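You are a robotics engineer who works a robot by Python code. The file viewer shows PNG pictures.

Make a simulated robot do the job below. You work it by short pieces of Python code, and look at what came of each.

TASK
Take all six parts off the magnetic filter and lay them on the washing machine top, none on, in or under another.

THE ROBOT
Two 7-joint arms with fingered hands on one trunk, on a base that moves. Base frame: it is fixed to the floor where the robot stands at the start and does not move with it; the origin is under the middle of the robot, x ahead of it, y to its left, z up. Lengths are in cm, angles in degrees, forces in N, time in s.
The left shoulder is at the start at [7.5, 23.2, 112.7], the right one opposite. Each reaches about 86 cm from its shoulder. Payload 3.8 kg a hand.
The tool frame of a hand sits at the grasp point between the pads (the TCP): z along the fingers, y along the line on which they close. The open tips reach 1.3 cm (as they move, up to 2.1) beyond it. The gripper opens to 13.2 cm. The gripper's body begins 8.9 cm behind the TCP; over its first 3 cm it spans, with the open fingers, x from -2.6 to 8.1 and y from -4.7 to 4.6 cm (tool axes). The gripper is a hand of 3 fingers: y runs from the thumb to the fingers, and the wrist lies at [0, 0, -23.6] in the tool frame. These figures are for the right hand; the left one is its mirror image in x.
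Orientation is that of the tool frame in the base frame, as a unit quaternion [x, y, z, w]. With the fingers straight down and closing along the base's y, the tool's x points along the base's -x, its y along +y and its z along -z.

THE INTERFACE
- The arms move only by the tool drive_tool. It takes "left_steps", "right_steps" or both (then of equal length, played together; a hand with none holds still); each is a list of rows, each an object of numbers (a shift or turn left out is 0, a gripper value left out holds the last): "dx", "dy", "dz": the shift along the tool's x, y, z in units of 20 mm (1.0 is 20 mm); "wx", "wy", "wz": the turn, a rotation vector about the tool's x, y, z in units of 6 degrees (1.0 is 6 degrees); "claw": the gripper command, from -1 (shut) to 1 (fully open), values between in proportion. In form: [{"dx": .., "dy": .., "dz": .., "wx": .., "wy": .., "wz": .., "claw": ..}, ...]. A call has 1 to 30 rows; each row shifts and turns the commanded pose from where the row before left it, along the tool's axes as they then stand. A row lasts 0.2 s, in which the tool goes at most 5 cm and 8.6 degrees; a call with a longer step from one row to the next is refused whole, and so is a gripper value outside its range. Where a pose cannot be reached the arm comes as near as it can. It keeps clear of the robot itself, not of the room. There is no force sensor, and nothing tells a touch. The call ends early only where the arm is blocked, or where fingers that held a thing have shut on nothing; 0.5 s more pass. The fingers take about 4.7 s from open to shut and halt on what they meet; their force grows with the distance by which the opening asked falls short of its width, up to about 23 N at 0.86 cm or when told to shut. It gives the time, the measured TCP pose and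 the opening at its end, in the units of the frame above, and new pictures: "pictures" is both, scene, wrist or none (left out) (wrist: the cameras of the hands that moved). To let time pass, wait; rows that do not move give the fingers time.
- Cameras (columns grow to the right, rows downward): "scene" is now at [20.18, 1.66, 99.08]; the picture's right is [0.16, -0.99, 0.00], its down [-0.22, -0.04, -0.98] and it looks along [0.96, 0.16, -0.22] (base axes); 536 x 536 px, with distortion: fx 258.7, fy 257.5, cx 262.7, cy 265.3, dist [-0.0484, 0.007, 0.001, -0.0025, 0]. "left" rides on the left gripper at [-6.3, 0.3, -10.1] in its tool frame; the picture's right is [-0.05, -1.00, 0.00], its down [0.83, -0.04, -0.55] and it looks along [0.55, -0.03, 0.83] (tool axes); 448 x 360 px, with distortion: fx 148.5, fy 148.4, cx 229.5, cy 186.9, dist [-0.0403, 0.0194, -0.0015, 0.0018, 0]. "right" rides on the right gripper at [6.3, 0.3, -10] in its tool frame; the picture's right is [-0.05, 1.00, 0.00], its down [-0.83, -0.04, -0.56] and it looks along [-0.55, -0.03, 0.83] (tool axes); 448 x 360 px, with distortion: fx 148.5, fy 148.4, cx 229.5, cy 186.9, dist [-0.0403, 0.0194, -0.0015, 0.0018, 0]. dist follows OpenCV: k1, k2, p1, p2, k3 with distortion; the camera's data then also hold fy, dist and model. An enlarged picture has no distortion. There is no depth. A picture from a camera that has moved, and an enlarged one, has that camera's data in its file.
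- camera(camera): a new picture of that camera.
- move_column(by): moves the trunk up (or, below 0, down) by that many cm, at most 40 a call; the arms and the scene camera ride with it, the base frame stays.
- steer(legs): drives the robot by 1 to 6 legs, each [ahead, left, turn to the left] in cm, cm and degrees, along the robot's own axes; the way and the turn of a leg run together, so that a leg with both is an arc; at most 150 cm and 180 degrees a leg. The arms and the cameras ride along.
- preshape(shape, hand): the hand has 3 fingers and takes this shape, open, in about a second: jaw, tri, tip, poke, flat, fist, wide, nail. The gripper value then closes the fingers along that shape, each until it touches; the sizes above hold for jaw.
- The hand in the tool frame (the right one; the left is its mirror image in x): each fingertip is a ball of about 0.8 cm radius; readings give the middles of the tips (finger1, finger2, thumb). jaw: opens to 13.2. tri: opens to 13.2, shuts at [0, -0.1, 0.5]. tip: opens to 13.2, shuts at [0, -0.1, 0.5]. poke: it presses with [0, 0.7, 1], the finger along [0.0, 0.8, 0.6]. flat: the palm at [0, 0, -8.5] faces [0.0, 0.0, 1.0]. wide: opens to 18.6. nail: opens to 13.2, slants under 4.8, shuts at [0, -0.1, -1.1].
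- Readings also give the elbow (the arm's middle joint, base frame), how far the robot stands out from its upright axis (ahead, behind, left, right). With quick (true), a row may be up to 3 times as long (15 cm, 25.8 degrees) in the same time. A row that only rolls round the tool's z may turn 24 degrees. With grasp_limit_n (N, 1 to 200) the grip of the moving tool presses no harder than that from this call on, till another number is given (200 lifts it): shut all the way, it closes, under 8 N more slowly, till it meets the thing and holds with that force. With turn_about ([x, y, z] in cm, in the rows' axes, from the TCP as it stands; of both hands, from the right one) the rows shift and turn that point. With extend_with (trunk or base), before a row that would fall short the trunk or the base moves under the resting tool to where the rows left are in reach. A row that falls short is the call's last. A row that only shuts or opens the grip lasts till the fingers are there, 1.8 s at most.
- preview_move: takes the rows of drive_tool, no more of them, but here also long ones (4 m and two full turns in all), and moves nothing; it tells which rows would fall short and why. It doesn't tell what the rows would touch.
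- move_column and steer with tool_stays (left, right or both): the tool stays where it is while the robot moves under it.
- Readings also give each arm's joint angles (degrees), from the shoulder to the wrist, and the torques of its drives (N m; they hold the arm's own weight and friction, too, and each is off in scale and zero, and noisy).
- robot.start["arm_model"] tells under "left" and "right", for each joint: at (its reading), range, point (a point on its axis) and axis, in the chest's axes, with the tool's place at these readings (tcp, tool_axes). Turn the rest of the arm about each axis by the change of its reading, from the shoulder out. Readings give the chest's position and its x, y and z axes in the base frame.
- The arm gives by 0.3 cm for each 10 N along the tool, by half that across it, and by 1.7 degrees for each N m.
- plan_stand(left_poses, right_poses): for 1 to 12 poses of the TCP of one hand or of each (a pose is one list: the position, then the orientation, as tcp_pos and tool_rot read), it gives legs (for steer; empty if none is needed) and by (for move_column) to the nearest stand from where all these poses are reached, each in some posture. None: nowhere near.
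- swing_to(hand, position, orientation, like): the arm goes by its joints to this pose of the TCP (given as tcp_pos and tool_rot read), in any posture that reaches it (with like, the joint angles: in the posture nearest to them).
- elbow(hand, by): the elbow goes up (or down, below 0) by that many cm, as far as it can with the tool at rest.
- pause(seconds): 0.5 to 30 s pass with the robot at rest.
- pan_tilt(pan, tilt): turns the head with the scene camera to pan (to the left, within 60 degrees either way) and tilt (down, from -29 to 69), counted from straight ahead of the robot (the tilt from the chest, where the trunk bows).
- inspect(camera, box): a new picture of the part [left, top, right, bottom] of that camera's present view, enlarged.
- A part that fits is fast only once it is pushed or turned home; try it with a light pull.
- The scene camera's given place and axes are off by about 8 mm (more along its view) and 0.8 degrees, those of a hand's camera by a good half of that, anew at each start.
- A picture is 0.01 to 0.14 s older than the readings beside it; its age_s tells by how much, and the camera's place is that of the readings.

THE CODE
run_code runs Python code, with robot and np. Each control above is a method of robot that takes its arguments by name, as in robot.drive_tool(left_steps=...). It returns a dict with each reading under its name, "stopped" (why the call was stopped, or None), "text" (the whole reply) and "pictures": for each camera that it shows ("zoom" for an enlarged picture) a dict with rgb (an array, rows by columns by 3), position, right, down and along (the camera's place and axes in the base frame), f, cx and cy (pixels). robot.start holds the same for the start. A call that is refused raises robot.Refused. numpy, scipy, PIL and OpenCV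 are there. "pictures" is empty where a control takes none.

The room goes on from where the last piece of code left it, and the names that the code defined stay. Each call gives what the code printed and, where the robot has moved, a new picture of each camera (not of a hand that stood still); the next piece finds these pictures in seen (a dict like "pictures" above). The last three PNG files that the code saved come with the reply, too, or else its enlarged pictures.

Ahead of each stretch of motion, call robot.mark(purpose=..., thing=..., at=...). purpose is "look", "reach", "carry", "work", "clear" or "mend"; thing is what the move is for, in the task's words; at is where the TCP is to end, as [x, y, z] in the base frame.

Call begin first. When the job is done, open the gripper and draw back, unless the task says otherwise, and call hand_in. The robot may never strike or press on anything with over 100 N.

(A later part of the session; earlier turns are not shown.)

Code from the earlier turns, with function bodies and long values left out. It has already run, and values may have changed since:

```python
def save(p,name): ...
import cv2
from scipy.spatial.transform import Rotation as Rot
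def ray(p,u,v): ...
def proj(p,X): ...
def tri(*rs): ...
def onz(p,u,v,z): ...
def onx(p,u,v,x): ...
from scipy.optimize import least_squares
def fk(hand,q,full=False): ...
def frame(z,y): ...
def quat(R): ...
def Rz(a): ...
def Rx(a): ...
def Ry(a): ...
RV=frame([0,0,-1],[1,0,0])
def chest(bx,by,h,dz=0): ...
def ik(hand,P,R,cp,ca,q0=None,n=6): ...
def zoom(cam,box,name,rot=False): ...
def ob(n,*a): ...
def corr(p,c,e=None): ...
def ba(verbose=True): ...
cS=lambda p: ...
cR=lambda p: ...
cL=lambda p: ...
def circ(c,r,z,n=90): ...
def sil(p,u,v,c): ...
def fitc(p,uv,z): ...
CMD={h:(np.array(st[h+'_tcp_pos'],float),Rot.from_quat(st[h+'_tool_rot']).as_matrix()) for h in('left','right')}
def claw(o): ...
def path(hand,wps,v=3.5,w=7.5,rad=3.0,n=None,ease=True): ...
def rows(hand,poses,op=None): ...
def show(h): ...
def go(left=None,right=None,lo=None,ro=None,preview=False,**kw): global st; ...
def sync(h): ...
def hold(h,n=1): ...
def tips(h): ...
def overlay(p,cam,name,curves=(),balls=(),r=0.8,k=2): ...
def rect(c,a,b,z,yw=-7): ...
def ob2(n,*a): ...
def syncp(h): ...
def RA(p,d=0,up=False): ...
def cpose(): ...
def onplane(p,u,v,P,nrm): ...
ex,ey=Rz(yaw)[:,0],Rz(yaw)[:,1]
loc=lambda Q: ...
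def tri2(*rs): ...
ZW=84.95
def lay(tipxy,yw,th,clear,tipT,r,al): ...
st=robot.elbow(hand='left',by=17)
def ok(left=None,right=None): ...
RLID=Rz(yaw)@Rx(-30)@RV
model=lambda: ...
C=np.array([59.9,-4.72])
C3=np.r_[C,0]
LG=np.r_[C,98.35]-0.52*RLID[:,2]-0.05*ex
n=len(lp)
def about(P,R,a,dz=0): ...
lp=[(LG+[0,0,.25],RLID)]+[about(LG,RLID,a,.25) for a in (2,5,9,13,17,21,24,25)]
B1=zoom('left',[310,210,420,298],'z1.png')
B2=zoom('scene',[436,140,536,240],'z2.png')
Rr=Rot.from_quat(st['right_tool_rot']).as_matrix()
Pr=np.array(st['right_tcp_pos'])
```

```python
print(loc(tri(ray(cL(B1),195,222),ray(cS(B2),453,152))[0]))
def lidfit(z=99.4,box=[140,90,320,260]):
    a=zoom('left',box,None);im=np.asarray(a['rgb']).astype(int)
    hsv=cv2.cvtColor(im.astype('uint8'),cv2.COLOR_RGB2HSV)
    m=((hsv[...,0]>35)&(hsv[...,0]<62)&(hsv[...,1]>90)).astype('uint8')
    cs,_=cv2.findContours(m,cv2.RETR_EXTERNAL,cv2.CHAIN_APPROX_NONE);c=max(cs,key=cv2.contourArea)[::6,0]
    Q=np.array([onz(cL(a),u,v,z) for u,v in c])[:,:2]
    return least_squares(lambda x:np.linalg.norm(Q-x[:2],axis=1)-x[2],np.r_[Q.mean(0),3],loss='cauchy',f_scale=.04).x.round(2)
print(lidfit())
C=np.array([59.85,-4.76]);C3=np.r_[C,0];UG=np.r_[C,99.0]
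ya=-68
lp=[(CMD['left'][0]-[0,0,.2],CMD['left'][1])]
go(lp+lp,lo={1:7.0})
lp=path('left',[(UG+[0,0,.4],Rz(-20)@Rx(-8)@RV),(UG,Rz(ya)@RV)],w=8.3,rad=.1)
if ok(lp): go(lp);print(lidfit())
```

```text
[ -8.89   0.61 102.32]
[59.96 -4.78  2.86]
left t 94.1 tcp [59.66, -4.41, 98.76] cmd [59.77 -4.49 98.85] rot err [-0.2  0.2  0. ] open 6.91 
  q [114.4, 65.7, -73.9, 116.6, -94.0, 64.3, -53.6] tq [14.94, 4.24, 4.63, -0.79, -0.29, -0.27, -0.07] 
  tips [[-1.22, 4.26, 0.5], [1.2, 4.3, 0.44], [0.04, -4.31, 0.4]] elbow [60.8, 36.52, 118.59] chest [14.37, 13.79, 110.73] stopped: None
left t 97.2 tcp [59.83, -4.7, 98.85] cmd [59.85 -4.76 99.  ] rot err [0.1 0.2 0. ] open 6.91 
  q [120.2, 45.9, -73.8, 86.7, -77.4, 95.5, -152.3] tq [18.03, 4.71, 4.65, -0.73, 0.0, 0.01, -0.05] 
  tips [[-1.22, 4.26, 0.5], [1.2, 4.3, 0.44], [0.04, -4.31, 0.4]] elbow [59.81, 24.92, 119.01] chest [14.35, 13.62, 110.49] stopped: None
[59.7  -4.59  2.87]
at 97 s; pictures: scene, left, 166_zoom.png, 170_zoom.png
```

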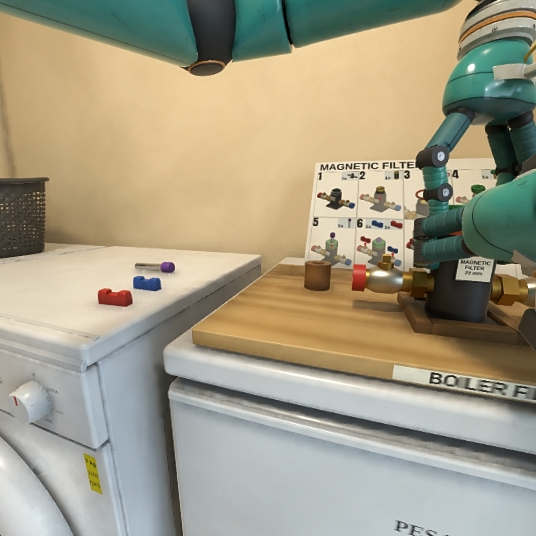

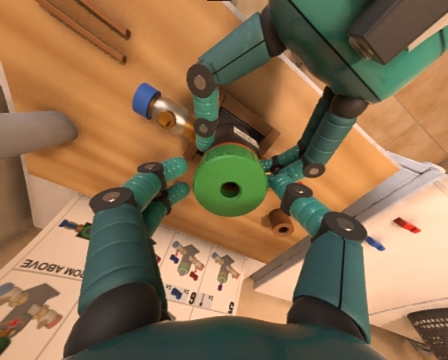

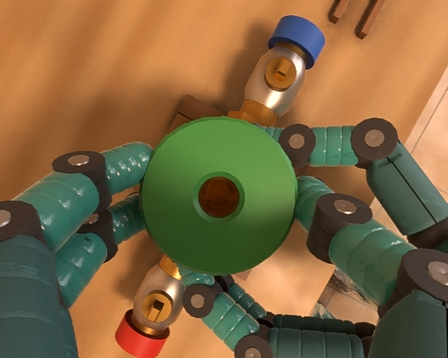

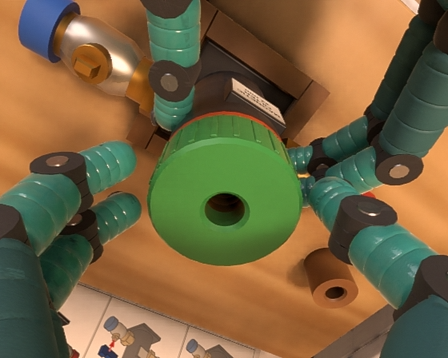

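```python
UG=np.array([59.85,-4.76,99.2])
lp=[(UG,Rz(ya)@RV)]*2
go(lp,lo={1:0});zoom('right',[180,180,300,276],'z1.png')
def roll(steps,dz):
    global ya
    P=CMD['left'][0]+[0,0,dz];out=[]
    for s_ in steps:
        ya+=s_;out.append((P,Rz(ya)@RV))
    return out
_rows=rows
def rows(hand,poses,op=None):
    return [{k:(0.0 if abs(v)<1e-7 else v) for k,v in r.items()} for r in _rows(hand,poses,op)]
lp=roll([8,16]+[20]*7+[12,4],.35)
if ok(lp): go(lp);show('right')
zoom('right',[180,180,300,276],'z2.png');zoom('left',[140,90,320,234],'z3.png');
```

```text
left t 99.4 tcp [59.71, -4.78, 99.03] cmd [59.85 -4.76 99.2 ] rot err [-0.   0.2  0. ] open 5.05 
  q [120.4, 45.8, -73.7, 86.6, -77.2, 95.7, -152.1] tq [20.28, 5.73, 5.04, -1.24, -0.57, -0.18, -0.11] 
  tips [[-1.12, 3.12, 0.54], [1.22, 3.31, 0.53], [-0.01, -3.38, 0.33]] elbow [59.74, 25.03, 119.05] chest [14.34, 13.63, 110.49] stopped: None
left t 101.9 tcp [60.09, -4.57, 99.31] cmd [59.85 -4.76 99.55] rot err [ 0.2 -0.2  0.3] open 4.98 
  q [131.4, 47.4, -90.8, 86.4, -67.3, 85.5, 24.2] tq [20.88, 2.99, 6.34, -1.0, 1.51, -0.39, 0.03] 
  tips [[-1.19, 3.22, 0.5], [1.18, 3.43, 0.44], [-0.01, -3.38, 0.33]] elbow [58.28, 25.11, 124.23] chest [14.38, 13.65, 110.54] stopped: None
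right t 101.9 tcp [59.11, -4.41, 94.62] cmd [59.2  -4.49 94.2 ] rot err [ 0.  -0.4  0.2] open 5.09 
  q [74.8, 32.3, -60.1, 129.7, -3.8, -89.7, -20.9] tq [10.89, 2.22, 3.08, 1.4, 0.48, 0.42, 0.03] 
  tips [[1.25, 3.14, 0.5], [-1.18, 3.23, 0.53], [0.03, -3.46, 0.33]] elbow [27.36, -28.87, 93.46] chest [14.38, 13.65, 110.54] stopped: None
at 102 s; pictures: scene, left, z1.png, z2.png, z3.png
```

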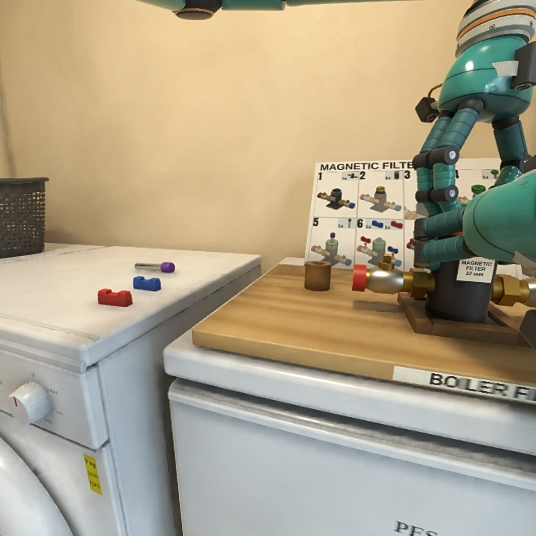

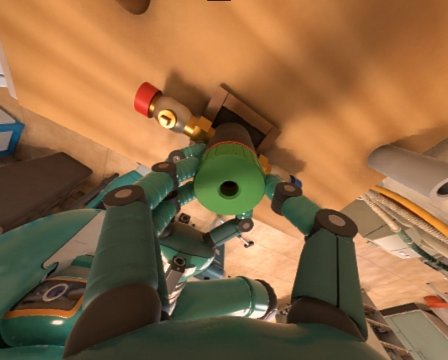

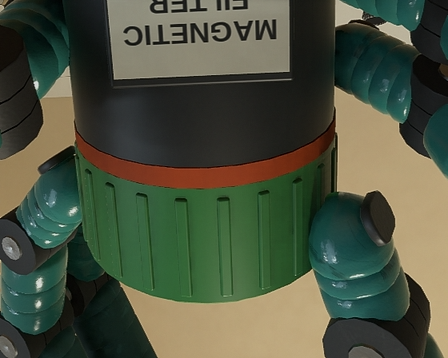

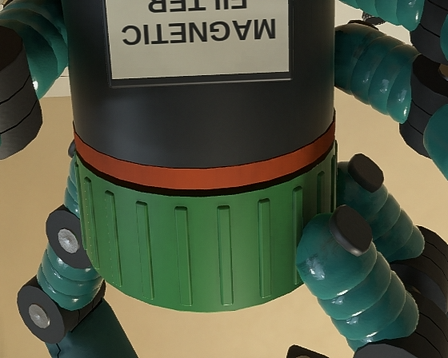

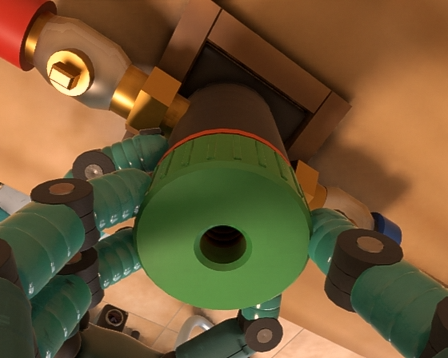

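```python
lp=roll([8,16]+[20]*5+[12,4],.17)
if ok(lp): go(lp);show('right')
zoom('right',[180,180,300,276],'z2.png');
```

```text
left t 104.1 tcp [59.83, -4.58, 99.38] cmd [59.85 -4.76 99.72] rot err [0.1 0.2 0.3] open 4.99 
  q [143.5, 45.4, -109.3, 86.4, -54.4, 75.1, 158.5] tq [21.91, 6.17, 5.22, -3.29, -0.3, -0.65, 0.02] 
  tips [[-1.19, 3.11, 0.59], [1.18, 3.43, 0.44], [-0.01, -3.38, 0.33]] elbow [55.15, 24.57, 129.4] chest [14.37, 13.63, 110.5] stopped: None
right t 104.1 tcp [59.1, -4.5, 94.47] cmd [59.2  -4.49 94.2 ] rot err [ 0.  -0.4  0.2] open 5.11 
  q [74.9, 32.4, -60.0, 129.5, -3.7, -89.5, -21.0] tq [10.99, 1.67, 2.88, 3.47, 0.58, 0.38, 0.05] 
  tips [[1.25, 3.14, 0.5], [-1.18, 3.23, 0.53], [0.03, -3.46, 0.33]] elbow [27.29, -28.55, 93.48] chest [14.37, 13.63, 110.5] stopped: None
at 104 s; pictures: scene, left, z2.png
```

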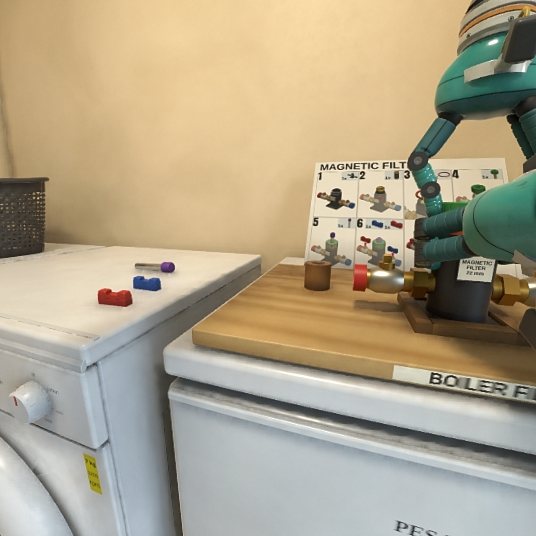

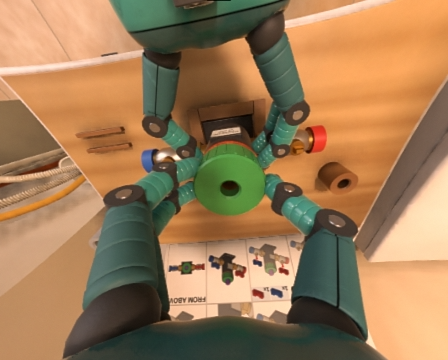

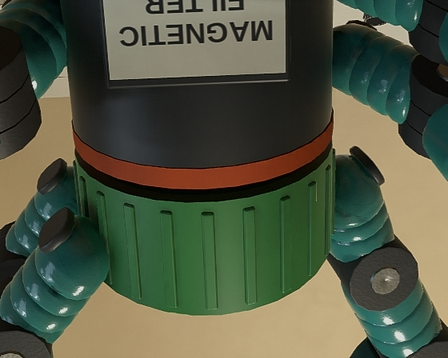

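```python
P=CMD['left'][0]
go([(P+[0,0,.2],Rz(ya)@RV),(P+[0,0,.4],Rz(ya)@RV)]);show('right')
zoom('right',[180,180,300,276],'z2.png');
```

```text
left t 104.7 tcp [59.87, -4.7, 99.45] cmd [ 59.85  -4.76 100.12] rot err [0.2 0.3 0.3] open 4.99 
  q [143.5, 45.3, -109.3, 86.3, -54.3, 75.3, 158.4] tq [24.35, 6.23, 6.1, -4.05, -0.25, -0.37, -0.02] 
  tips [[-1.19, 3.11, 0.59], [1.18, 3.43, 0.44], [-0.01, -3.38, 0.33]] elbow [55.15, 24.57, 129.4] chest [14.4, 13.62, 110.49] stopped: None
right t 104.7 tcp [59.13, -4.5, 94.49] cmd [59.2  -4.49 94.2 ] rot err [ 0.  -0.4  0.2] open 5.11 
  q [74.9, 32.3, -59.9, 129.5, -3.7, -89.5, -21.0] tq [10.83, 1.58, 2.89, 3.14, 0.79, 0.27, 0.05] 
  tips [[1.25, 3.14, 0.5], [-1.18, 3.23, 0.53], [0.03, -3.46, 0.33]] elbow [27.29, -28.55, 93.48] chest [14.4, 13.62, 110.49] stopped: None
at 105 s; pictures: scene, z2.png
```

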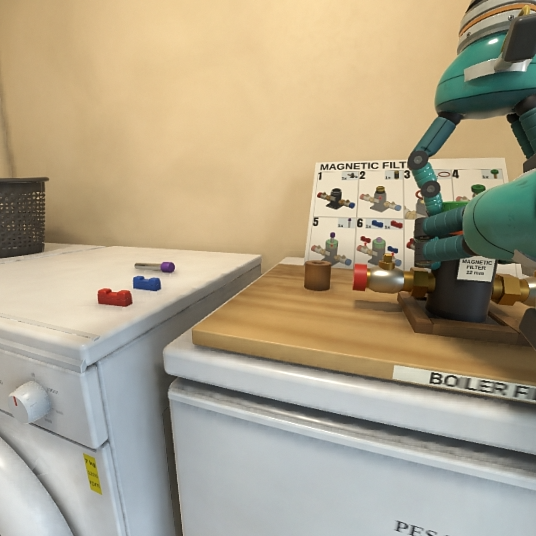

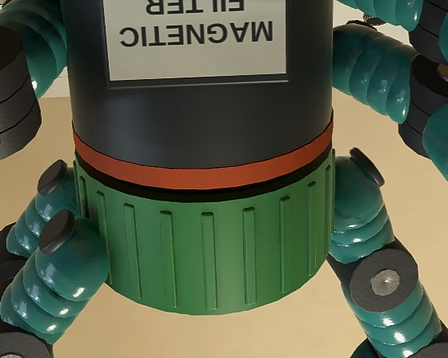

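```python
def rewind():
    z=st['left_tcp_pos'][2]+.08
    p=(np.r_[UG[:2],z],Rz(ya)@RV);go([p,p],lo={1:6.8})
    lp=roll([-12]+[-23]*13+[-9],0)
    if ok(lp): go(lp+[lp[-1]],lo={len(lp):0})
rewind()
lp=roll([8,16]+[20]*5+[18,9],.5)
if ok(lp): go(lp);show('right')
zoom('right',[180,180,300,276],'z2.png');print(ya)
```

```text
left t 106.0 tcp [59.88, -4.78, 99.32] cmd [59.85 -4.76 99.53] rot err [-0.1  0.   0.1] open 6.8 
  q [143.5, 45.2, -109.2, 86.2, -54.5, 75.0, 158.2] tq [16.96, 4.06, 3.72, -1.84, 0.02, -0.01, -0.06] 
  tips [[-1.22, 4.04, 0.48], [1.22, 4.11, 0.47], [0.04, -4.45, 0.43]] elbow [55.59, 24.23, 128.94] chest [14.35, 13.62, 110.5] stopped: None
left t 110.8 tcp [59.75, -4.75, 99.4] cmd [59.85 -4.76 99.53] rot err [-0.1  0.3  0. ] open 5.07 
  q [120.8, 45.9, -73.8, 86.2, -76.7, 95.8, -152.4] tq [18.39, 6.59, 4.7, -1.03, -0.49, -0.03, -0.01] 
  tips [[-1.19, 3.19, 0.56], [1.2, 3.5, 0.43], [0.04, -3.4, 0.42]] elbow [60.0, 24.95, 119.64] chest [14.33, 13.63, 110.53] stopped: None
left t 113.2 tcp [60.14, -4.81, 99.74] cmd [ 59.85  -4.76 100.03] rot err [-0.2 -0.2  0.5] open 5.05 
  q [128.5, 47.1, -86.2, 86.0, -69.9, 88.1, -3.7] tq [22.6, 4.28, 6.34, -0.72, 1.11, 0.01, 0.05] 
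  tips [[-1.19, 3.19, 0.56], [1.2, 3.5, 0.43], [0.04, -3.4, 0.42]] elbow [58.6, 25.01, 123.17] chest [14.46, 13.63, 110.76] stopped: None
right t 113.2 tcp [59.0, -4.36, 94.45] cmd [59.2  -4.49 94.2 ] rot err [-0.1 -0.4  0.3] open 5.11 
  q [74.5, 32.3, -60.3, 129.5, -4.0, -89.4, -20.8] tq [10.43, 2.48, 3.25, 1.47, 0.48, 0.26, 0.06] 
  tips [[1.25, 3.14, 0.5], [-1.18, 3.23, 0.53], [0.03, -3.46, 0.33]] elbow [27.02, -28.55, 94.23] chest [14.46, 13.63, 110.76] stopped: None
83
at 113 s; pictures: scene, left, z2.png
```

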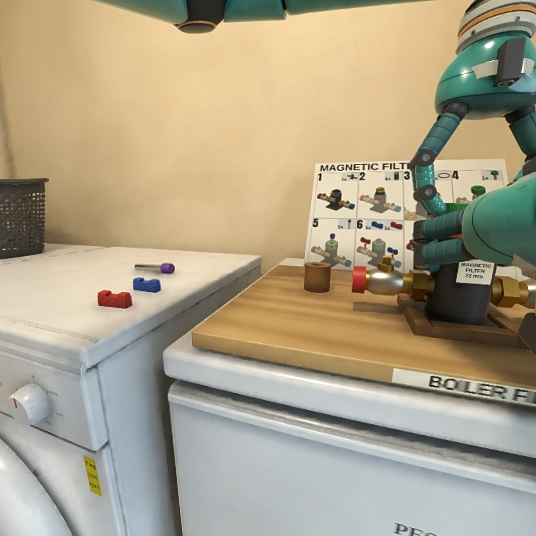

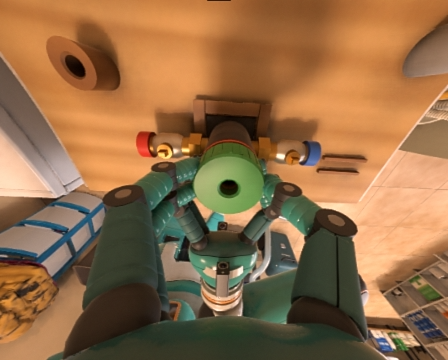

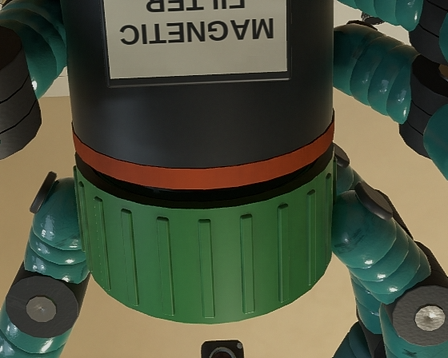

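```python
lp=roll([9,18]+[20]*6+[15,7],.3)
if ok(lp): go(lp);show('right')
zoom('right',[180,180,300,276],'z2.png');print(ya)
```

```text
Traceback (most recent call last):
  File "code57", line 2, in <module>
    if ok(lp): go(lp);show('right')
               ~~^^^^
  File "code15", line 41, in go
    st=robot.drive_tool(**a,**kw)
Refused: row 1 steps farther than a row can; nothing moved
at 113 s; pictures: scene
```

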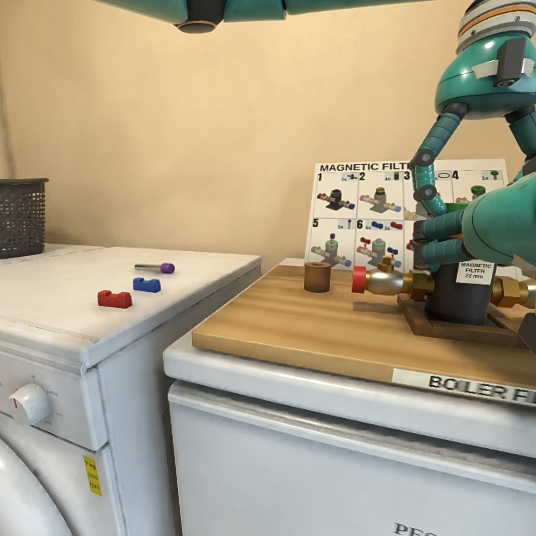

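```python
ya=83
lp=roll([8,18]+[20]*6+[15,8],.3)
if ok(lp): go(lp);show('right')
zoom('right',[180,180,300,276],'z2.png');print(ya)
```

```text
left t 115.5 tcp [59.91, -4.6, 99.85] cmd [ 59.85  -4.76 100.33] rot err [ 0.5 -0.1  0.2] open 5.03 
  q [144.5, 45.1, -110.2, 86.2, -53.4, 75.1, 157.8] tq [23.19, 6.21, 5.55, -3.52, -0.15, -0.56, 0.03] 
  tips [[-1.19, 3.19, 0.56], [1.2, 3.5, 0.43], [0.04, -3.4, 0.42]] elbow [55.33, 24.12, 129.72] chest [14.43, 13.71, 110.47] stopped: None
right t 115.5 tcp [59.25, -4.52, 94.4] cmd [59.2  -4.49 94.2 ] rot err [ 0.1 -0.4  0.2] open 5.12 
  q [74.9, 32.4, -60.0, 129.5, -3.7, -89.4, -21.0] tq [10.63, 1.73, 3.02, 3.04, 0.61, 0.46, 0.06] 
  tips [[1.25, 3.14, 0.5], [-1.18, 3.23, 0.53], [0.03, -3.46, 0.33]] elbow [27.31, -28.68, 93.55] chest [14.43, 13.71, 110.47] stopped: None
252
at 115 s; pictures: scene, left, z2.png
```

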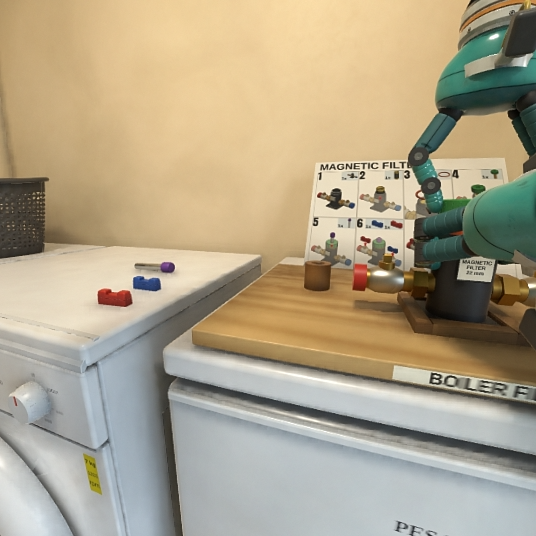

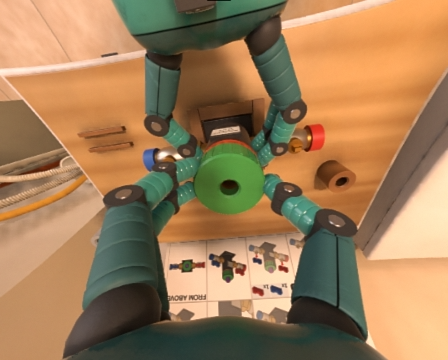

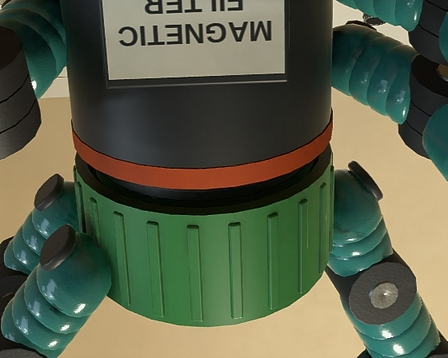

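```python
def rewind(dz=0):
    z=st['left_tcp_pos'][2]+.05
    p=(np.r_[UG[:2],z],Rz(ya)@RV);go([p,p],lo={1:6.8})
    lp=roll([-8]+[-23]*13+[-13],dz)
    if ok(lp): go(lp+[lp[-1]],lo={len(lp):0})
rewind(-.3)
lp=roll([8,16]+[20]*5+[18,9],.65)
if ok(lp): go(lp);show('right')
zoom('right',[180,180,300,276],'z2.png');print(ya)
```

```text
left t 116.8 tcp [59.87, -4.76, 99.89] cmd [59.85 -4.76 99.9 ] rot err [-0.1  0.  -0.2] open 6.81 
  q [144.4, 45.0, -110.1, 85.9, -53.5, 75.0, 157.5] tq [16.79, 3.92, 3.56, -1.95, 0.03, -0.03, -0.06] 
  tips [[-1.21, 4.13, 0.53], [1.17, 4.16, 0.51], [-0.02, -4.41, 0.42]] elbow [55.27, 24.26, 129.63] chest [14.4, 13.72, 110.48] stopped: None
left t 121.5 tcp [59.93, -4.75, 99.56] cmd [59.85 -4.76 99.6 ] rot err [-0.2  0.3  0.1] open 5.19 
  q [120.4, 45.9, -73.1, 86.3, -77.2, 96.2, -152.1] tq [18.54, 5.97, 4.96, -0.5, -0.16, -0.13, -0.02] 
  tips [[-1.13, 3.34, 0.45], [1.2, 3.4, 0.55], [-0.03, -3.49, 0.4]] elbow [60.16, 24.75, 119.25] chest [14.4, 13.72, 110.49] stopped: None
left t 123.7 tcp [60.17, -4.72, 99.74] cmd [ 59.85  -4.76 100.25] rot err [-0.1  0.2  0.3] open 5.19 
  q [130.2, 47.4, -87.6, 85.9, -68.4, 87.8, -4.1] tq [24.86, 6.04, 7.45, -1.41, 1.14, 0.03, 0.03] 
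  tips [[-1.13, 3.34, 0.45], [1.2, 3.4, 0.55], [-0.03, -3.49, 0.4]] elbow [58.72, 25.09, 123.45] chest [14.35, 13.52, 110.42] stopped: None
right t 123.7 tcp [59.04, -4.32, 94.59] cmd [59.2  -4.49 94.2 ] rot err [-0.  -0.6  0.2] open 5.13 
  q [75.1, 32.3, -59.9, 129.9, -3.7, -89.9, -21.1] tq [10.42, 2.65, 3.08, 1.26, 0.78, -0.02, 0.04] 
  tips [[1.25, 3.14, 0.5], [-1.18, 3.23, 0.53], [0.03, -3.46, 0.33]] elbow [27.4, -28.34, 93.56] chest [14.35, 13.52, 110.42] stopped: None
83
at 124 s; pictures: scene, left, z2.png
```

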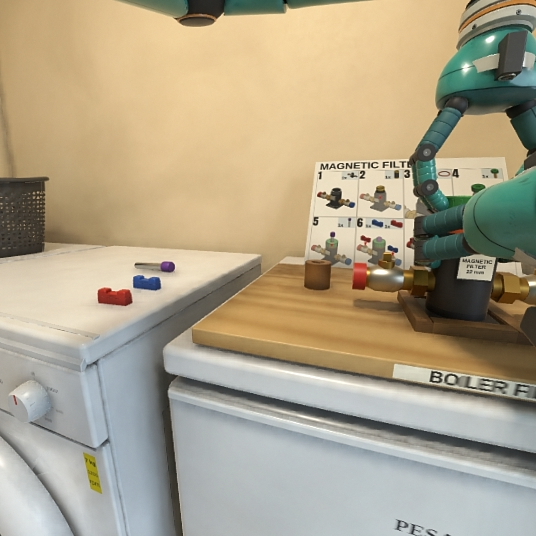

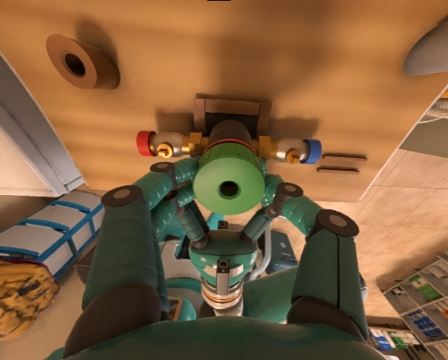

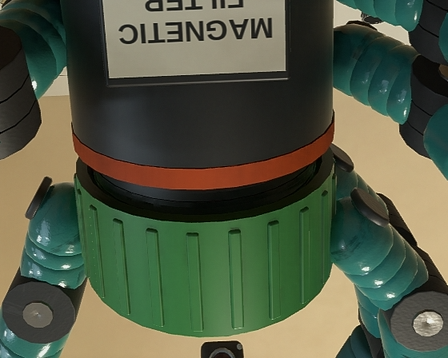

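```python
lp=roll([8,18]+[20]*6+[15,8],.12)
if ok(lp): go(lp);show('right')
zoom('right',[180,180,300,276],'z2.png');print(ya)
```

```text
left t 126.1 tcp [59.82, -4.72, 99.88] cmd [ 59.85  -4.76 100.37] rot err [0.1 0.2 0.1] open 5.17 
  q [143.9, 45.2, -109.6, 85.9, -53.7, 75.4, 157.9] tq [24.11, 6.17, 5.92, -4.16, -0.17, -0.55, 0.03] 
  tips [[-1.13, 3.34, 0.45], [1.2, 3.4, 0.55], [-0.03, -3.49, 0.4]] elbow [55.36, 23.92, 129.63] chest [14.38, 13.58, 110.66] stopped: None
right t 126.1 tcp [59.23, -4.55, 94.56] cmd [59.2  -4.49 94.2 ] rot err [ 0.1 -0.3  0.1] open 5.1 
  q [74.7, 32.4, -60.0, 129.4, -3.7, -89.2, -20.9] tq [10.71, 1.71, 2.79, 3.3, 0.79, 0.29, -0.02] 
  tips [[1.25, 3.14, 0.5], [-1.18, 3.23, 0.53], [-0.02, -3.61, 0.37]] elbow [27.26, -28.52, 93.89] chest [14.38, 13.58, 110.66] stopped: None
252
at 126 s; pictures: scene, left, z2.png
```

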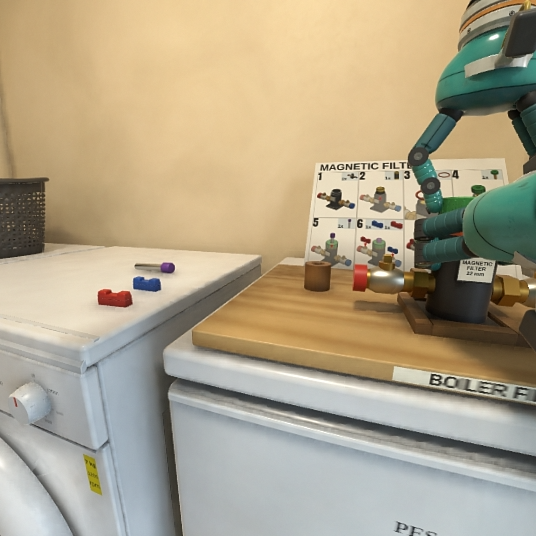

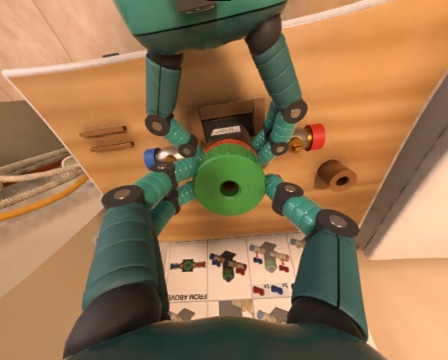

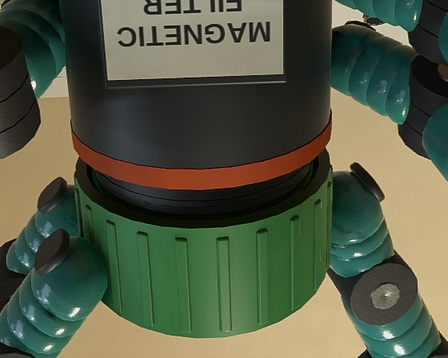

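```python
rewind(0)
lp=roll([8,16]+[20]*5+[18,9],.6)
if ok(lp): go(lp);show('right')
zoom('right',[180,180,300,276],'z2.png');print(ya)
```

```text
left t 127.3 tcp [59.88, -4.95, 99.92] cmd [59.85 -4.76 99.93] rot err [-0.1  0.1 -0.2] open 6.72 
  q [143.9, 45.2, -109.6, 85.8, -53.8, 75.2, 157.7] tq [16.79, 3.86, 3.57, -1.91, 0.02, 0.01, -0.07] 
  tips [[-1.25, 4.27, 0.52], [1.21, 4.15, 0.49], [-0.03, -4.4, 0.4]] elbow [55.52, 24.12, 129.51] chest [14.35, 13.58, 110.67] stopped: None
left t 132.2 tcp [59.9, -4.73, 99.93] cmd [59.85 -4.76 99.93] rot err [-0.2  0.2  0.1] open 5.08 
  q [120.8, 45.7, -73.2, 86.0, -76.9, 96.5, -152.4] tq [18.42, 6.16, 4.69, -0.62, -0.26, -0.09, -0.04] 
  tips [[-1.2, 3.24, 0.56], [1.19, 3.35, 0.53], [-0.02, -3.41, 0.29]] elbow [59.96, 25.07, 119.61] chest [14.36, 13.58, 110.63] stopped: None
left t 134.5 tcp [59.81, -4.9, 100.54] cmd [ 59.85  -4.76 100.53] rot err [-0.6  0.1  0.1] open 5.06 
  q [129.9, 47.3, -86.6, 85.7, -68.4, 88.4, -4.2] tq [18.13, 4.74, 4.6, -1.43, -0.04, 0.0, -0.07] 
  tips [[-1.2, 3.24, 0.56], [1.19, 3.35, 0.53], [0.05, -3.32, 0.31]] elbow [58.62, 25.12, 123.49] chest [14.34, 13.59, 110.67] stopped: None
right t 134.5 tcp [59.07, -4.42, 94.56] cmd [59.2  -4.49 94.2 ] rot err [-0.1 -0.3  0.1] open 5.1 
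  q [74.8, 32.2, -60.2, 129.4, -3.8, -89.4, -20.9] tq [10.41, 2.53, 3.12, 2.76, 0.45, -0.1, 0.03] 
  tips [[1.25, 3.14, 0.5], [-1.18, 3.23, 0.53], [0.01, -3.5, 0.3]] elbow [27.49, -28.48, 93.73] chest [14.34, 13.59, 110.67] stopped: None
83
at 134 s; pictures: scene, left, z2.png
```

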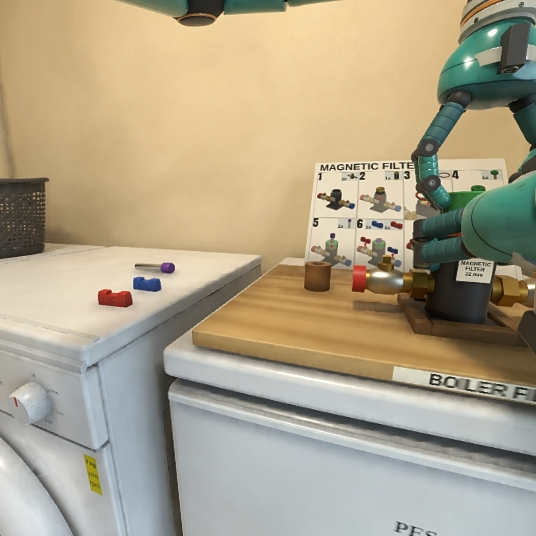

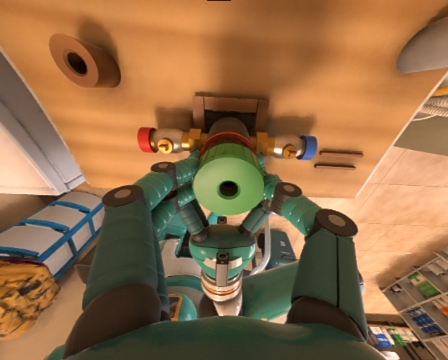

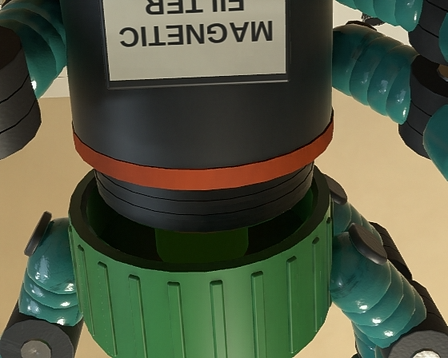

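```python
RU=Rz(83)@RV
lp=path('left',[([59.85,-4.68,108.8],RU)],v=1.8)
if ok(lp): go(lp)
N1=zoom('scene',[400,90,536,240],'z1.png');N2=zoom('right',[160,200,320,328],'z2.png');N3=zoom('left',[180,95,290,183],'z3.png')
```

```text
left t 136.1 tcp [59.96, -4.7, 108.73] cmd [ 59.85  -4.68 108.8 ] rot err [-0.3  0.2 -0.1] open 5.05 
  q [136.0, 46.7, -83.0, 78.0, -64.2, 97.8, -7.6] tq [18.06, 5.25, 4.24, -1.43, -0.01, -0.02, -0.01] 
  tips [[-1.2, 3.24, 0.56], [1.19, 3.35, 0.53], [0.05, -3.32, 0.31]] elbow [56.91, 24.71, 127.11] chest [14.34, 13.59, 110.67] stopped: None
at 136 s; pictures: scene, left, z1.png, z2.png, z3.png
```

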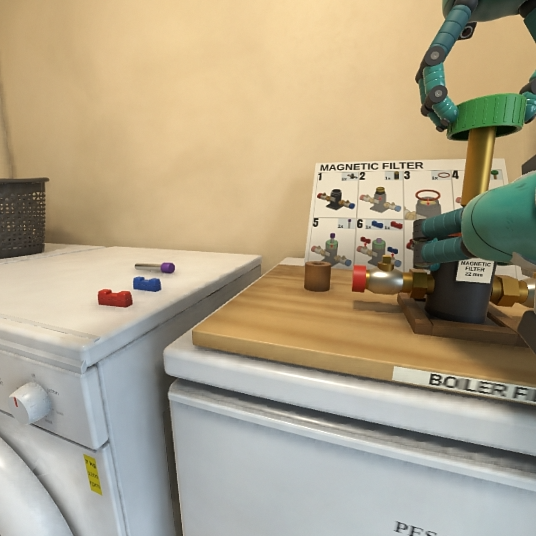

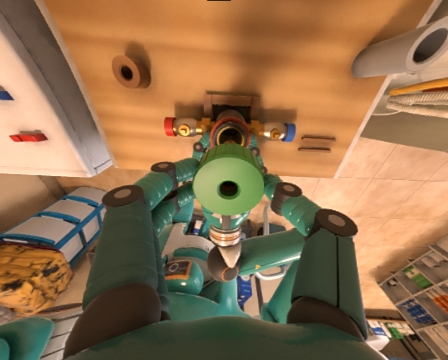

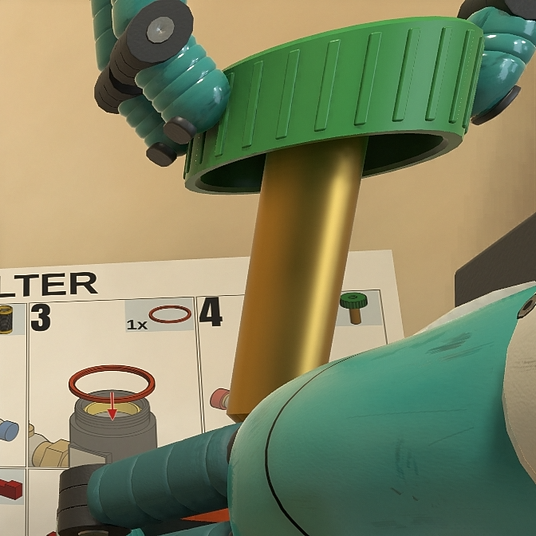

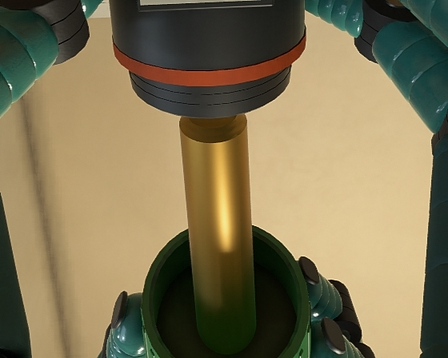

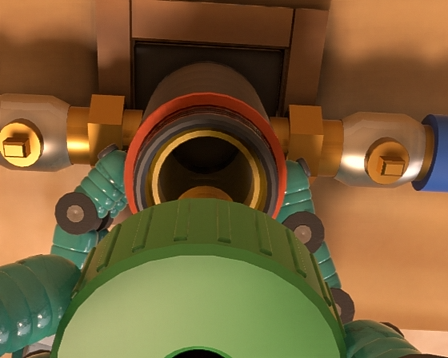

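```python
Cl=np.array(st['left_tcp_pos'][:2])
for n,u,v in[('tube end',227,414),('tube end2',235,422),('rimL',185,185),('rimR',466,138),('topR',482,30),('tubeL',262,180),('tubeR',358,180)]: print(n,sil(cS(N1),u,v,Cl))
for z in(97.9,): 
    print('yellow out',fitc(cL(N3),[(147,180),(266,184),(206,130),(165,146),(248,148)],97.6),'in',fitc(cL(N3),[(159,184),(254,186),(206,138),(174,152),(240,153)],97.4))
    print('neck',fitc(cL(N3),[(137,178),(275,182),(206,119),(158,138),(255,139)],98.0))
print('ring',fitc(cL(N3),[(125,170),(286,175),(150,118),(262,121)],96.85))
def layl(xy,yw,th,clear):
    R=Rz(yw)@Rx(-th)@RV;a=np.radians(th)
    h=max(2.1*np.cos(a)+3*np.sin(a),8.8*np.cos(a)+1.05*np.sin(a))
    return np.r_[xy,ZW+clear+h],R
print(np.degrees(np.arctan2(6.7,1.95)))
lp=path('left',[([60,2,110.5],RU),([63,30,107],Rz(83)@Rx(-25)@RV),layl([72,61],83,66,5),layl([72,61],83,74,.8)],v=3.5,w=7,rad=4)
print(len(lp),ok(lp),lp[-1][1][:,2])
```

```text
tube end (0.96, 99.75)
tube end2 (0.73, 99.5)
rimL (2.96, 106.71)
rimR (-3.12, 106.85)
topR (-2.99, 109.46)
tubeL (1.07, 106.58)
tubeR (-1.1, 106.21)
yellow out (array([59.83, -4.84,  2.13]), np.float64(0.02)) in (array([59.95, -4.87,  1.69]), np.float64(0.02))
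neck (array([59.97, -4.85,  2.42]), np.float64(0.01))
ring (array([59.94, -4.82,  2.93]), np.float64(0.02))
73.77263895648451
24 left hand would fall short: row 16, 17, 18, 19, 20, 21, 22, 23, 24 (row 16: joint 2 at its end (1 is at the shoulder); short by 2.4 cm and 3.0 degrees; another posture of the arm reaches the last pose; with extend_with the robot looks for a place from which the rows are in reach)
left fingertips at the last pose, as now bent (base frame): [[73.1, 64.0, 89.9], [72.5, 64.3, 87.6], [71.8, 57.6, 88.8]]
24 False [ 0.9540966  -0.11714833 -0.27563736]
at 136 s; pictures: scene
```

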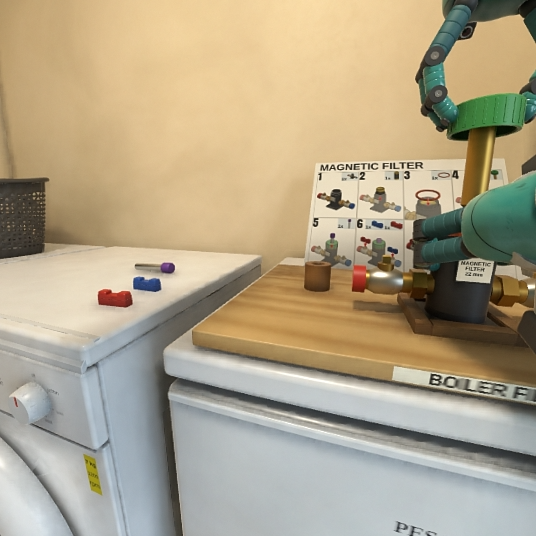

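```python
for xy,yw in [([72,60],115),([74,60],130),([78,61],110),([78,61],125),([86,62],100),([70,57],135)]:
    lp=path('left',[([60,2,110.5],RU),([65,30,107],Rz(83+(yw-83)*.4)@Rx(-25)@RV),layl(xy,yw,66,5),layl(xy,yw,74,.8)],v=3.5,w=7,rad=4)
    print(xy,yw,len(lp),ok(lp),(lp[-1][0]-23.6*lp[-1][1][:,2]).round())
```

```text
24 left hand would fall short: row 21, 22, 23, 24 (row 21: joint 2, 5 at its end (1 is at the shoulder); short by 1.2 cm and 2.0 degrees; another posture of the arm reaches the last pose; with extend_with the robot looks for a place from which the rows are in reach)
left fingertips at the last pose, as now bent (base frame): [[71.3, 63.2, 89.9], [70.7, 63.1, 87.6], [73.6, 57.1, 88.8]]
[72, 60] 115 24 False [51. 50. 96.]
[74, 60] 130 24 True [57. 45. 96.]
24 left hand would fall short: row 22, 23, 24 (row 22: joint 2, 5 at its end (1 is at the shoulder); short by 2.4 cm and 4.0 degrees; another posture of the arm reaches the last pose; with extend_with the robot looks for a place from which the rows are in reach)
left fingertips at the last pose, as now bent (base frame): [[77.6, 64.3, 89.9], [76.9, 64.2, 87.6], [79.4, 58.0, 88.8]]
[78, 61] 110 24 False [57. 53. 96.]
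24 left hand would fall short: row 22, 24 (row 22: joint 5 at its end (1 is at the shoulder); short by 1.6 cm and 3.0 degrees; another posture of the arm reaches the last pose; with extend_with the robot looks for a place from which the rows are in reach)
left fingertips at the last pose, as now bent (base frame): [[76.8, 64.1, 89.9], [76.1, 63.9, 87.6], [80.1, 58.4, 88.8]]
[78, 61] 125 24 False [59. 48. 96.]
26 left hand would fall short: row 25, 26 (row 25: joint 2, 3, 5 at its end (1 is at the shoulder); short by 1.6 cm and 3.0 degrees; another posture of the arm reaches the last pose; with extend_with the robot looks for a place from which the rows are in reach)
left fingertips at the last pose, as now bent (base frame): [[86.2, 65.2, 89.8], [85.5, 65.3, 87.5], [86.8, 58.7, 88.8]]
[86, 62] 100 26 False [64. 58. 96.]
23 left hand would fall short: row 23 (row 23: joint 5 at its end (1 is at the shoulder); short by 0.6 cm and 1.0 degrees; another posture of the arm reaches the last pose; with extend_with the robot looks for a place from which the rows are in reach)
left fingertips at the last pose, as now bent (base frame): [[68.3, 59.8, 90.0], [67.7, 59.5, 87.7], [72.5, 54.8, 88.9]]
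[70, 57] 135 23 False [54. 41. 96.]
at 136 s; pictures: scene
```

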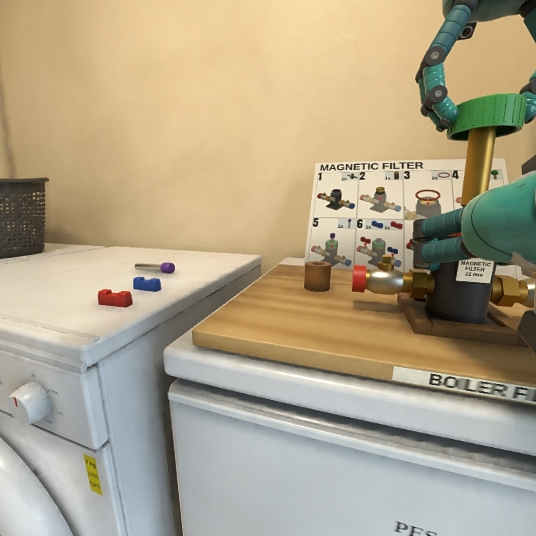

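```python
def layl(xy,yw,th,clear,rl=0):
    R=Rz(yw)@Rx(-th)@RV@Rz(rl);a=np.radians(th)
    h=max(2.0*np.cos(a)+3*np.sin(a),9.0*np.cos(a)+1.05*np.sin(a))
    return np.r_[xy,ZW+clear+h],R
def okq(lp):
    t=robot.preview_move(left_steps=rows('left',lp))['text'];return t.split('\n')[0][:130]
for xy,yw,rl in [([74,60],130,0),([74,60],130,15),([74,60],130,-15),([72,59],140,15),([72,59],140,-15),([72,60],50,0),([72,60],20,0)]:
    lp=path('left',[([60,2,110.5],RU),([65,30,107],Rz(83+(yw-83)*.4)@Rx(-25)@RV),layl(xy,yw,66,5,rl),layl(xy,yw,74,0,rl),layl(xy,yw,80,0,rl)],v=3.5,w=7,rad=4)
    print(xy,yw,rl,len(lp),okq(lp))
```

```text
[74, 60] 130 0 25 every row is in reach
[74, 60] 130 15 25 every row is in reach
[74, 60] 130 -15 25 every row is in reach
[72, 59] 140 15 25 every row is in reach
[72, 59] 140 -15 25 every row is in reach
[72, 60] 50 0 25 left hand would fall short: row 16, 17, 18, 19, 20, 21, 22, 23, 24 (row 16: joint 2 at its end (1 is at the shoulder); short by 3.
[72, 60] 20 0 25 left hand would fall short: row 21, 22, 23, 24 (row 21: joint 2, 7 at its end (1 is at the shoulder); short by 2.6 cm and 5.0 degr
at 136 s; pictures: scene
```

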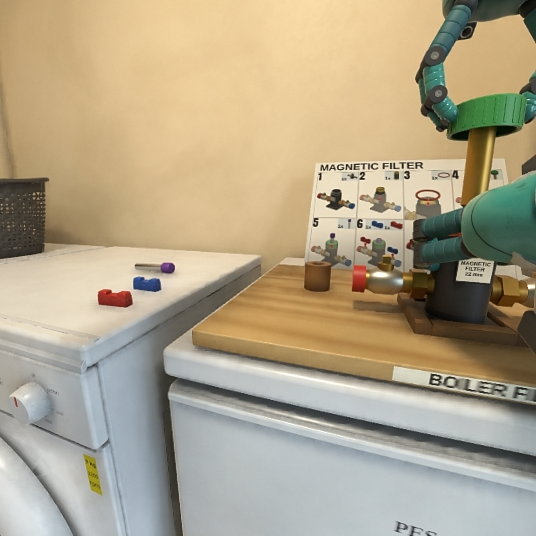

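```python
LX=[74,60];LY=132
robot.mark(purpose='carry',thing='green lid',at=layl(LX,LY,74,0)[0].tolist())
lp=path('left',[([60,2,110.5],RU),([65,30,107],Rz(83+(LY-83)*.4)@Rx(-25)@RV),layl(LX,LY,66,5),layl(LX,LY,74,.8)],v=3.5,w=7,rad=4)
if ok(lp): go(lp);show('right')
N4=zoom('scene',[0,220,130,330],'z1.png');N5=zoom('left',[150,80,310,240],'z2.png')
```

```text
left t 143.1 tcp [74.07, 60.0, 88.88] cmd [74.   60.   89.24] rot err [-0.3  0.2  0.1] open 4.98 
  q [-12.0, 121.1, -20.8, 122.5, -163.9, 82.0, 64.4] tq [5.66, 12.58, 2.01, -0.77, -0.5, 0.64, 0.0] 
  tips [[-1.18, 3.12, 0.45], [1.21, 3.33, 0.54], [0.02, -3.42, 0.35]] elbow [48.52, 55.07, 122.5] chest [14.33, 13.6, 110.69] stopped: None
right t 143.1 tcp [59.06, -4.43, 94.56] cmd [59.2  -4.49 94.2 ] rot err [ 0.  -0.3  0.2] open 5.11 
  q [74.7, 32.3, -60.2, 129.4, -3.8, -89.4, -20.8] tq [11.04, 2.52, 3.16, 2.58, 0.63, 0.19, 0.01] 
  tips [[1.25, 3.14, 0.5], [-1.18, 3.23, 0.53], [0.01, -3.5, 0.3]] elbow [27.49, -28.48, 93.73] chest [14.33, 13.6, 110.69] stopped: None
at 143 s; pictures: scene, left, z1.png, z2.png
```

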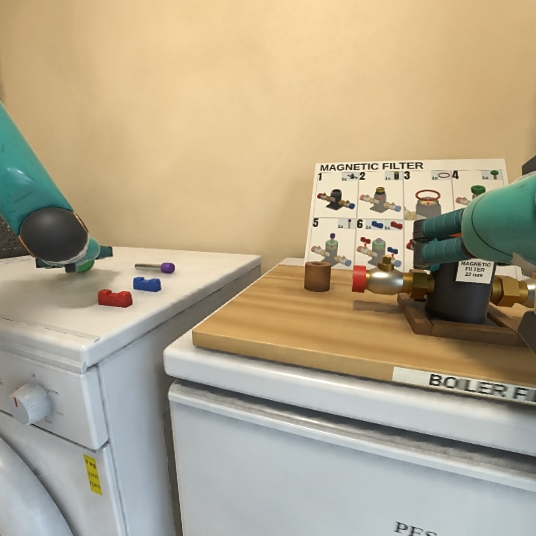

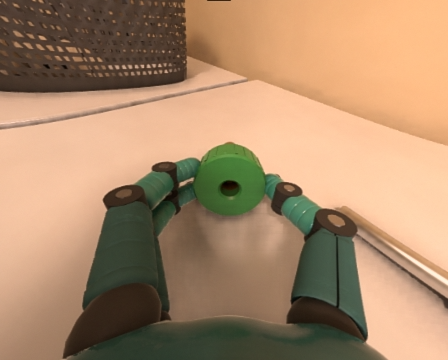

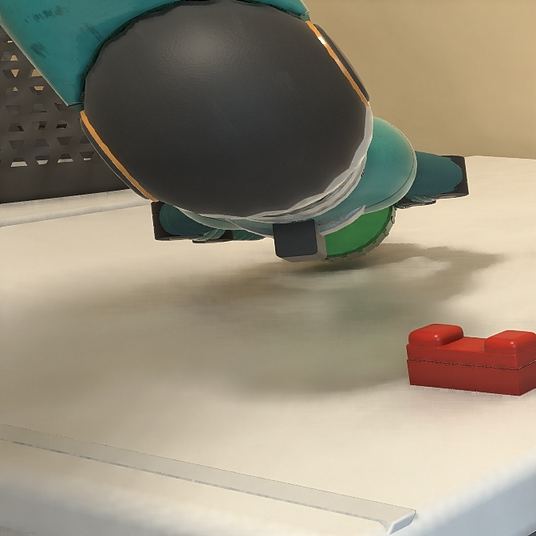

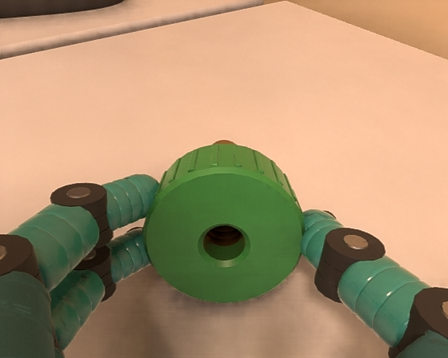

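```python
P,R=CMD['left']
lp=[(P-[0,0,.3],R),(P-[0,0,.58],R)]
if ok(lp): go(lp+[lp[-1]]*3,lo={2:5.5,3:6.1,4:7.3})
N4=zoom('scene',[20,230,130,310],'z1.png');N5=zoom('left',[150,80,310,240],'z2.png')
```

```text
left t 145.0 tcp [73.91, 60.05, 88.3] cmd [74.   60.   88.66] rot err [-0.3  0.2  0.1] open 7.25 
  q [-16.4, 121.6, -17.3, 122.0, -163.8, 82.0, 65.7] tq [5.38, 10.79, 1.92, -0.62, -0.41, 0.56, -0.05] 
  tips [[-1.2, 4.41, 0.46], [1.18, 4.44, 0.54], [0.06, -4.55, 0.41]] elbow [48.97, 54.84, 121.91] chest [14.41, 13.63, 110.45] stopped: None
at 145 s; pictures: scene, left, z1.png, z2.png
```

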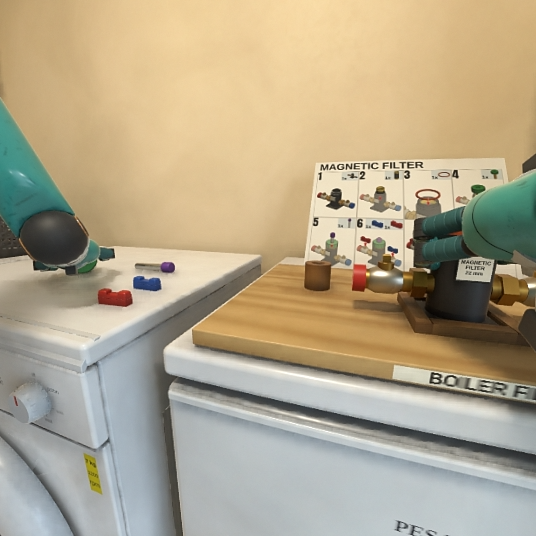

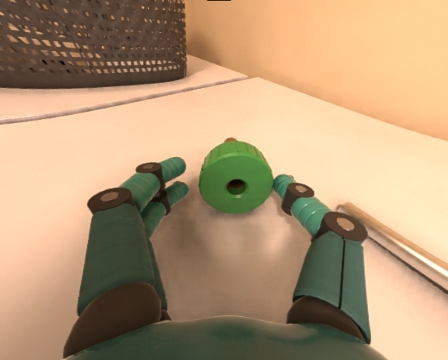

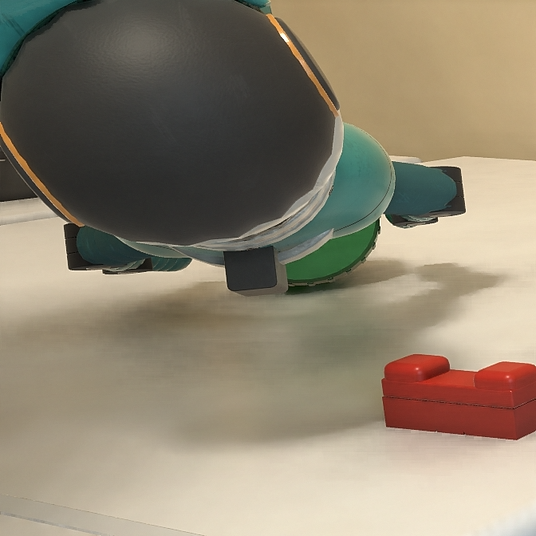

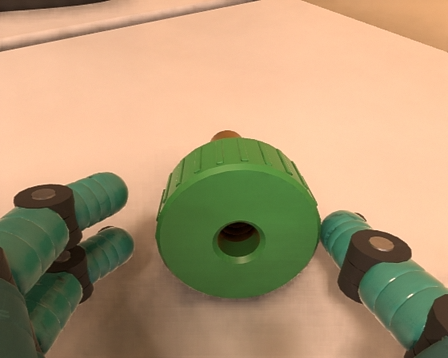

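```python
P,R=CMD['left']
robot.mark(purpose='clear',thing='green lid',at=(P-3*R[:,2]+[0,0,4.5]).tolist())
lp=path('left',[(P-2*R[:,2]-.2*R[:,1]+[0,0,1],R),(P-3*R[:,2]+[0,0,4.5],Rz(LY-3)@Rx(-68)@RV)],v=1.8,rad=1)
if ok(lp): go(lp,lo=8.2)
N5=zoom('left',[150,100,310,260],'z2.png')
```

```text
left t 146.6 tcp [71.83, 58.11, 93.69] cmd [71.86 58.07 93.99] rot err [-0.1  0.1  0.2] open 8.02 
  q [4.3, 140.5, -40.1, 133.4, -159.0, 67.7, 73.5] tq [5.4, 12.17, 0.95, -0.97, -0.2, 0.49, -0.02] 
  tips [[-1.22, 4.92, 0.51], [1.15, 4.9, 0.52], [-0.02, -5.0, 0.42]] elbow [46.81, 48.84, 130.89] chest [14.37, 13.6, 110.39] stopped: None
at 147 s; pictures: scene, left, z2.png
```

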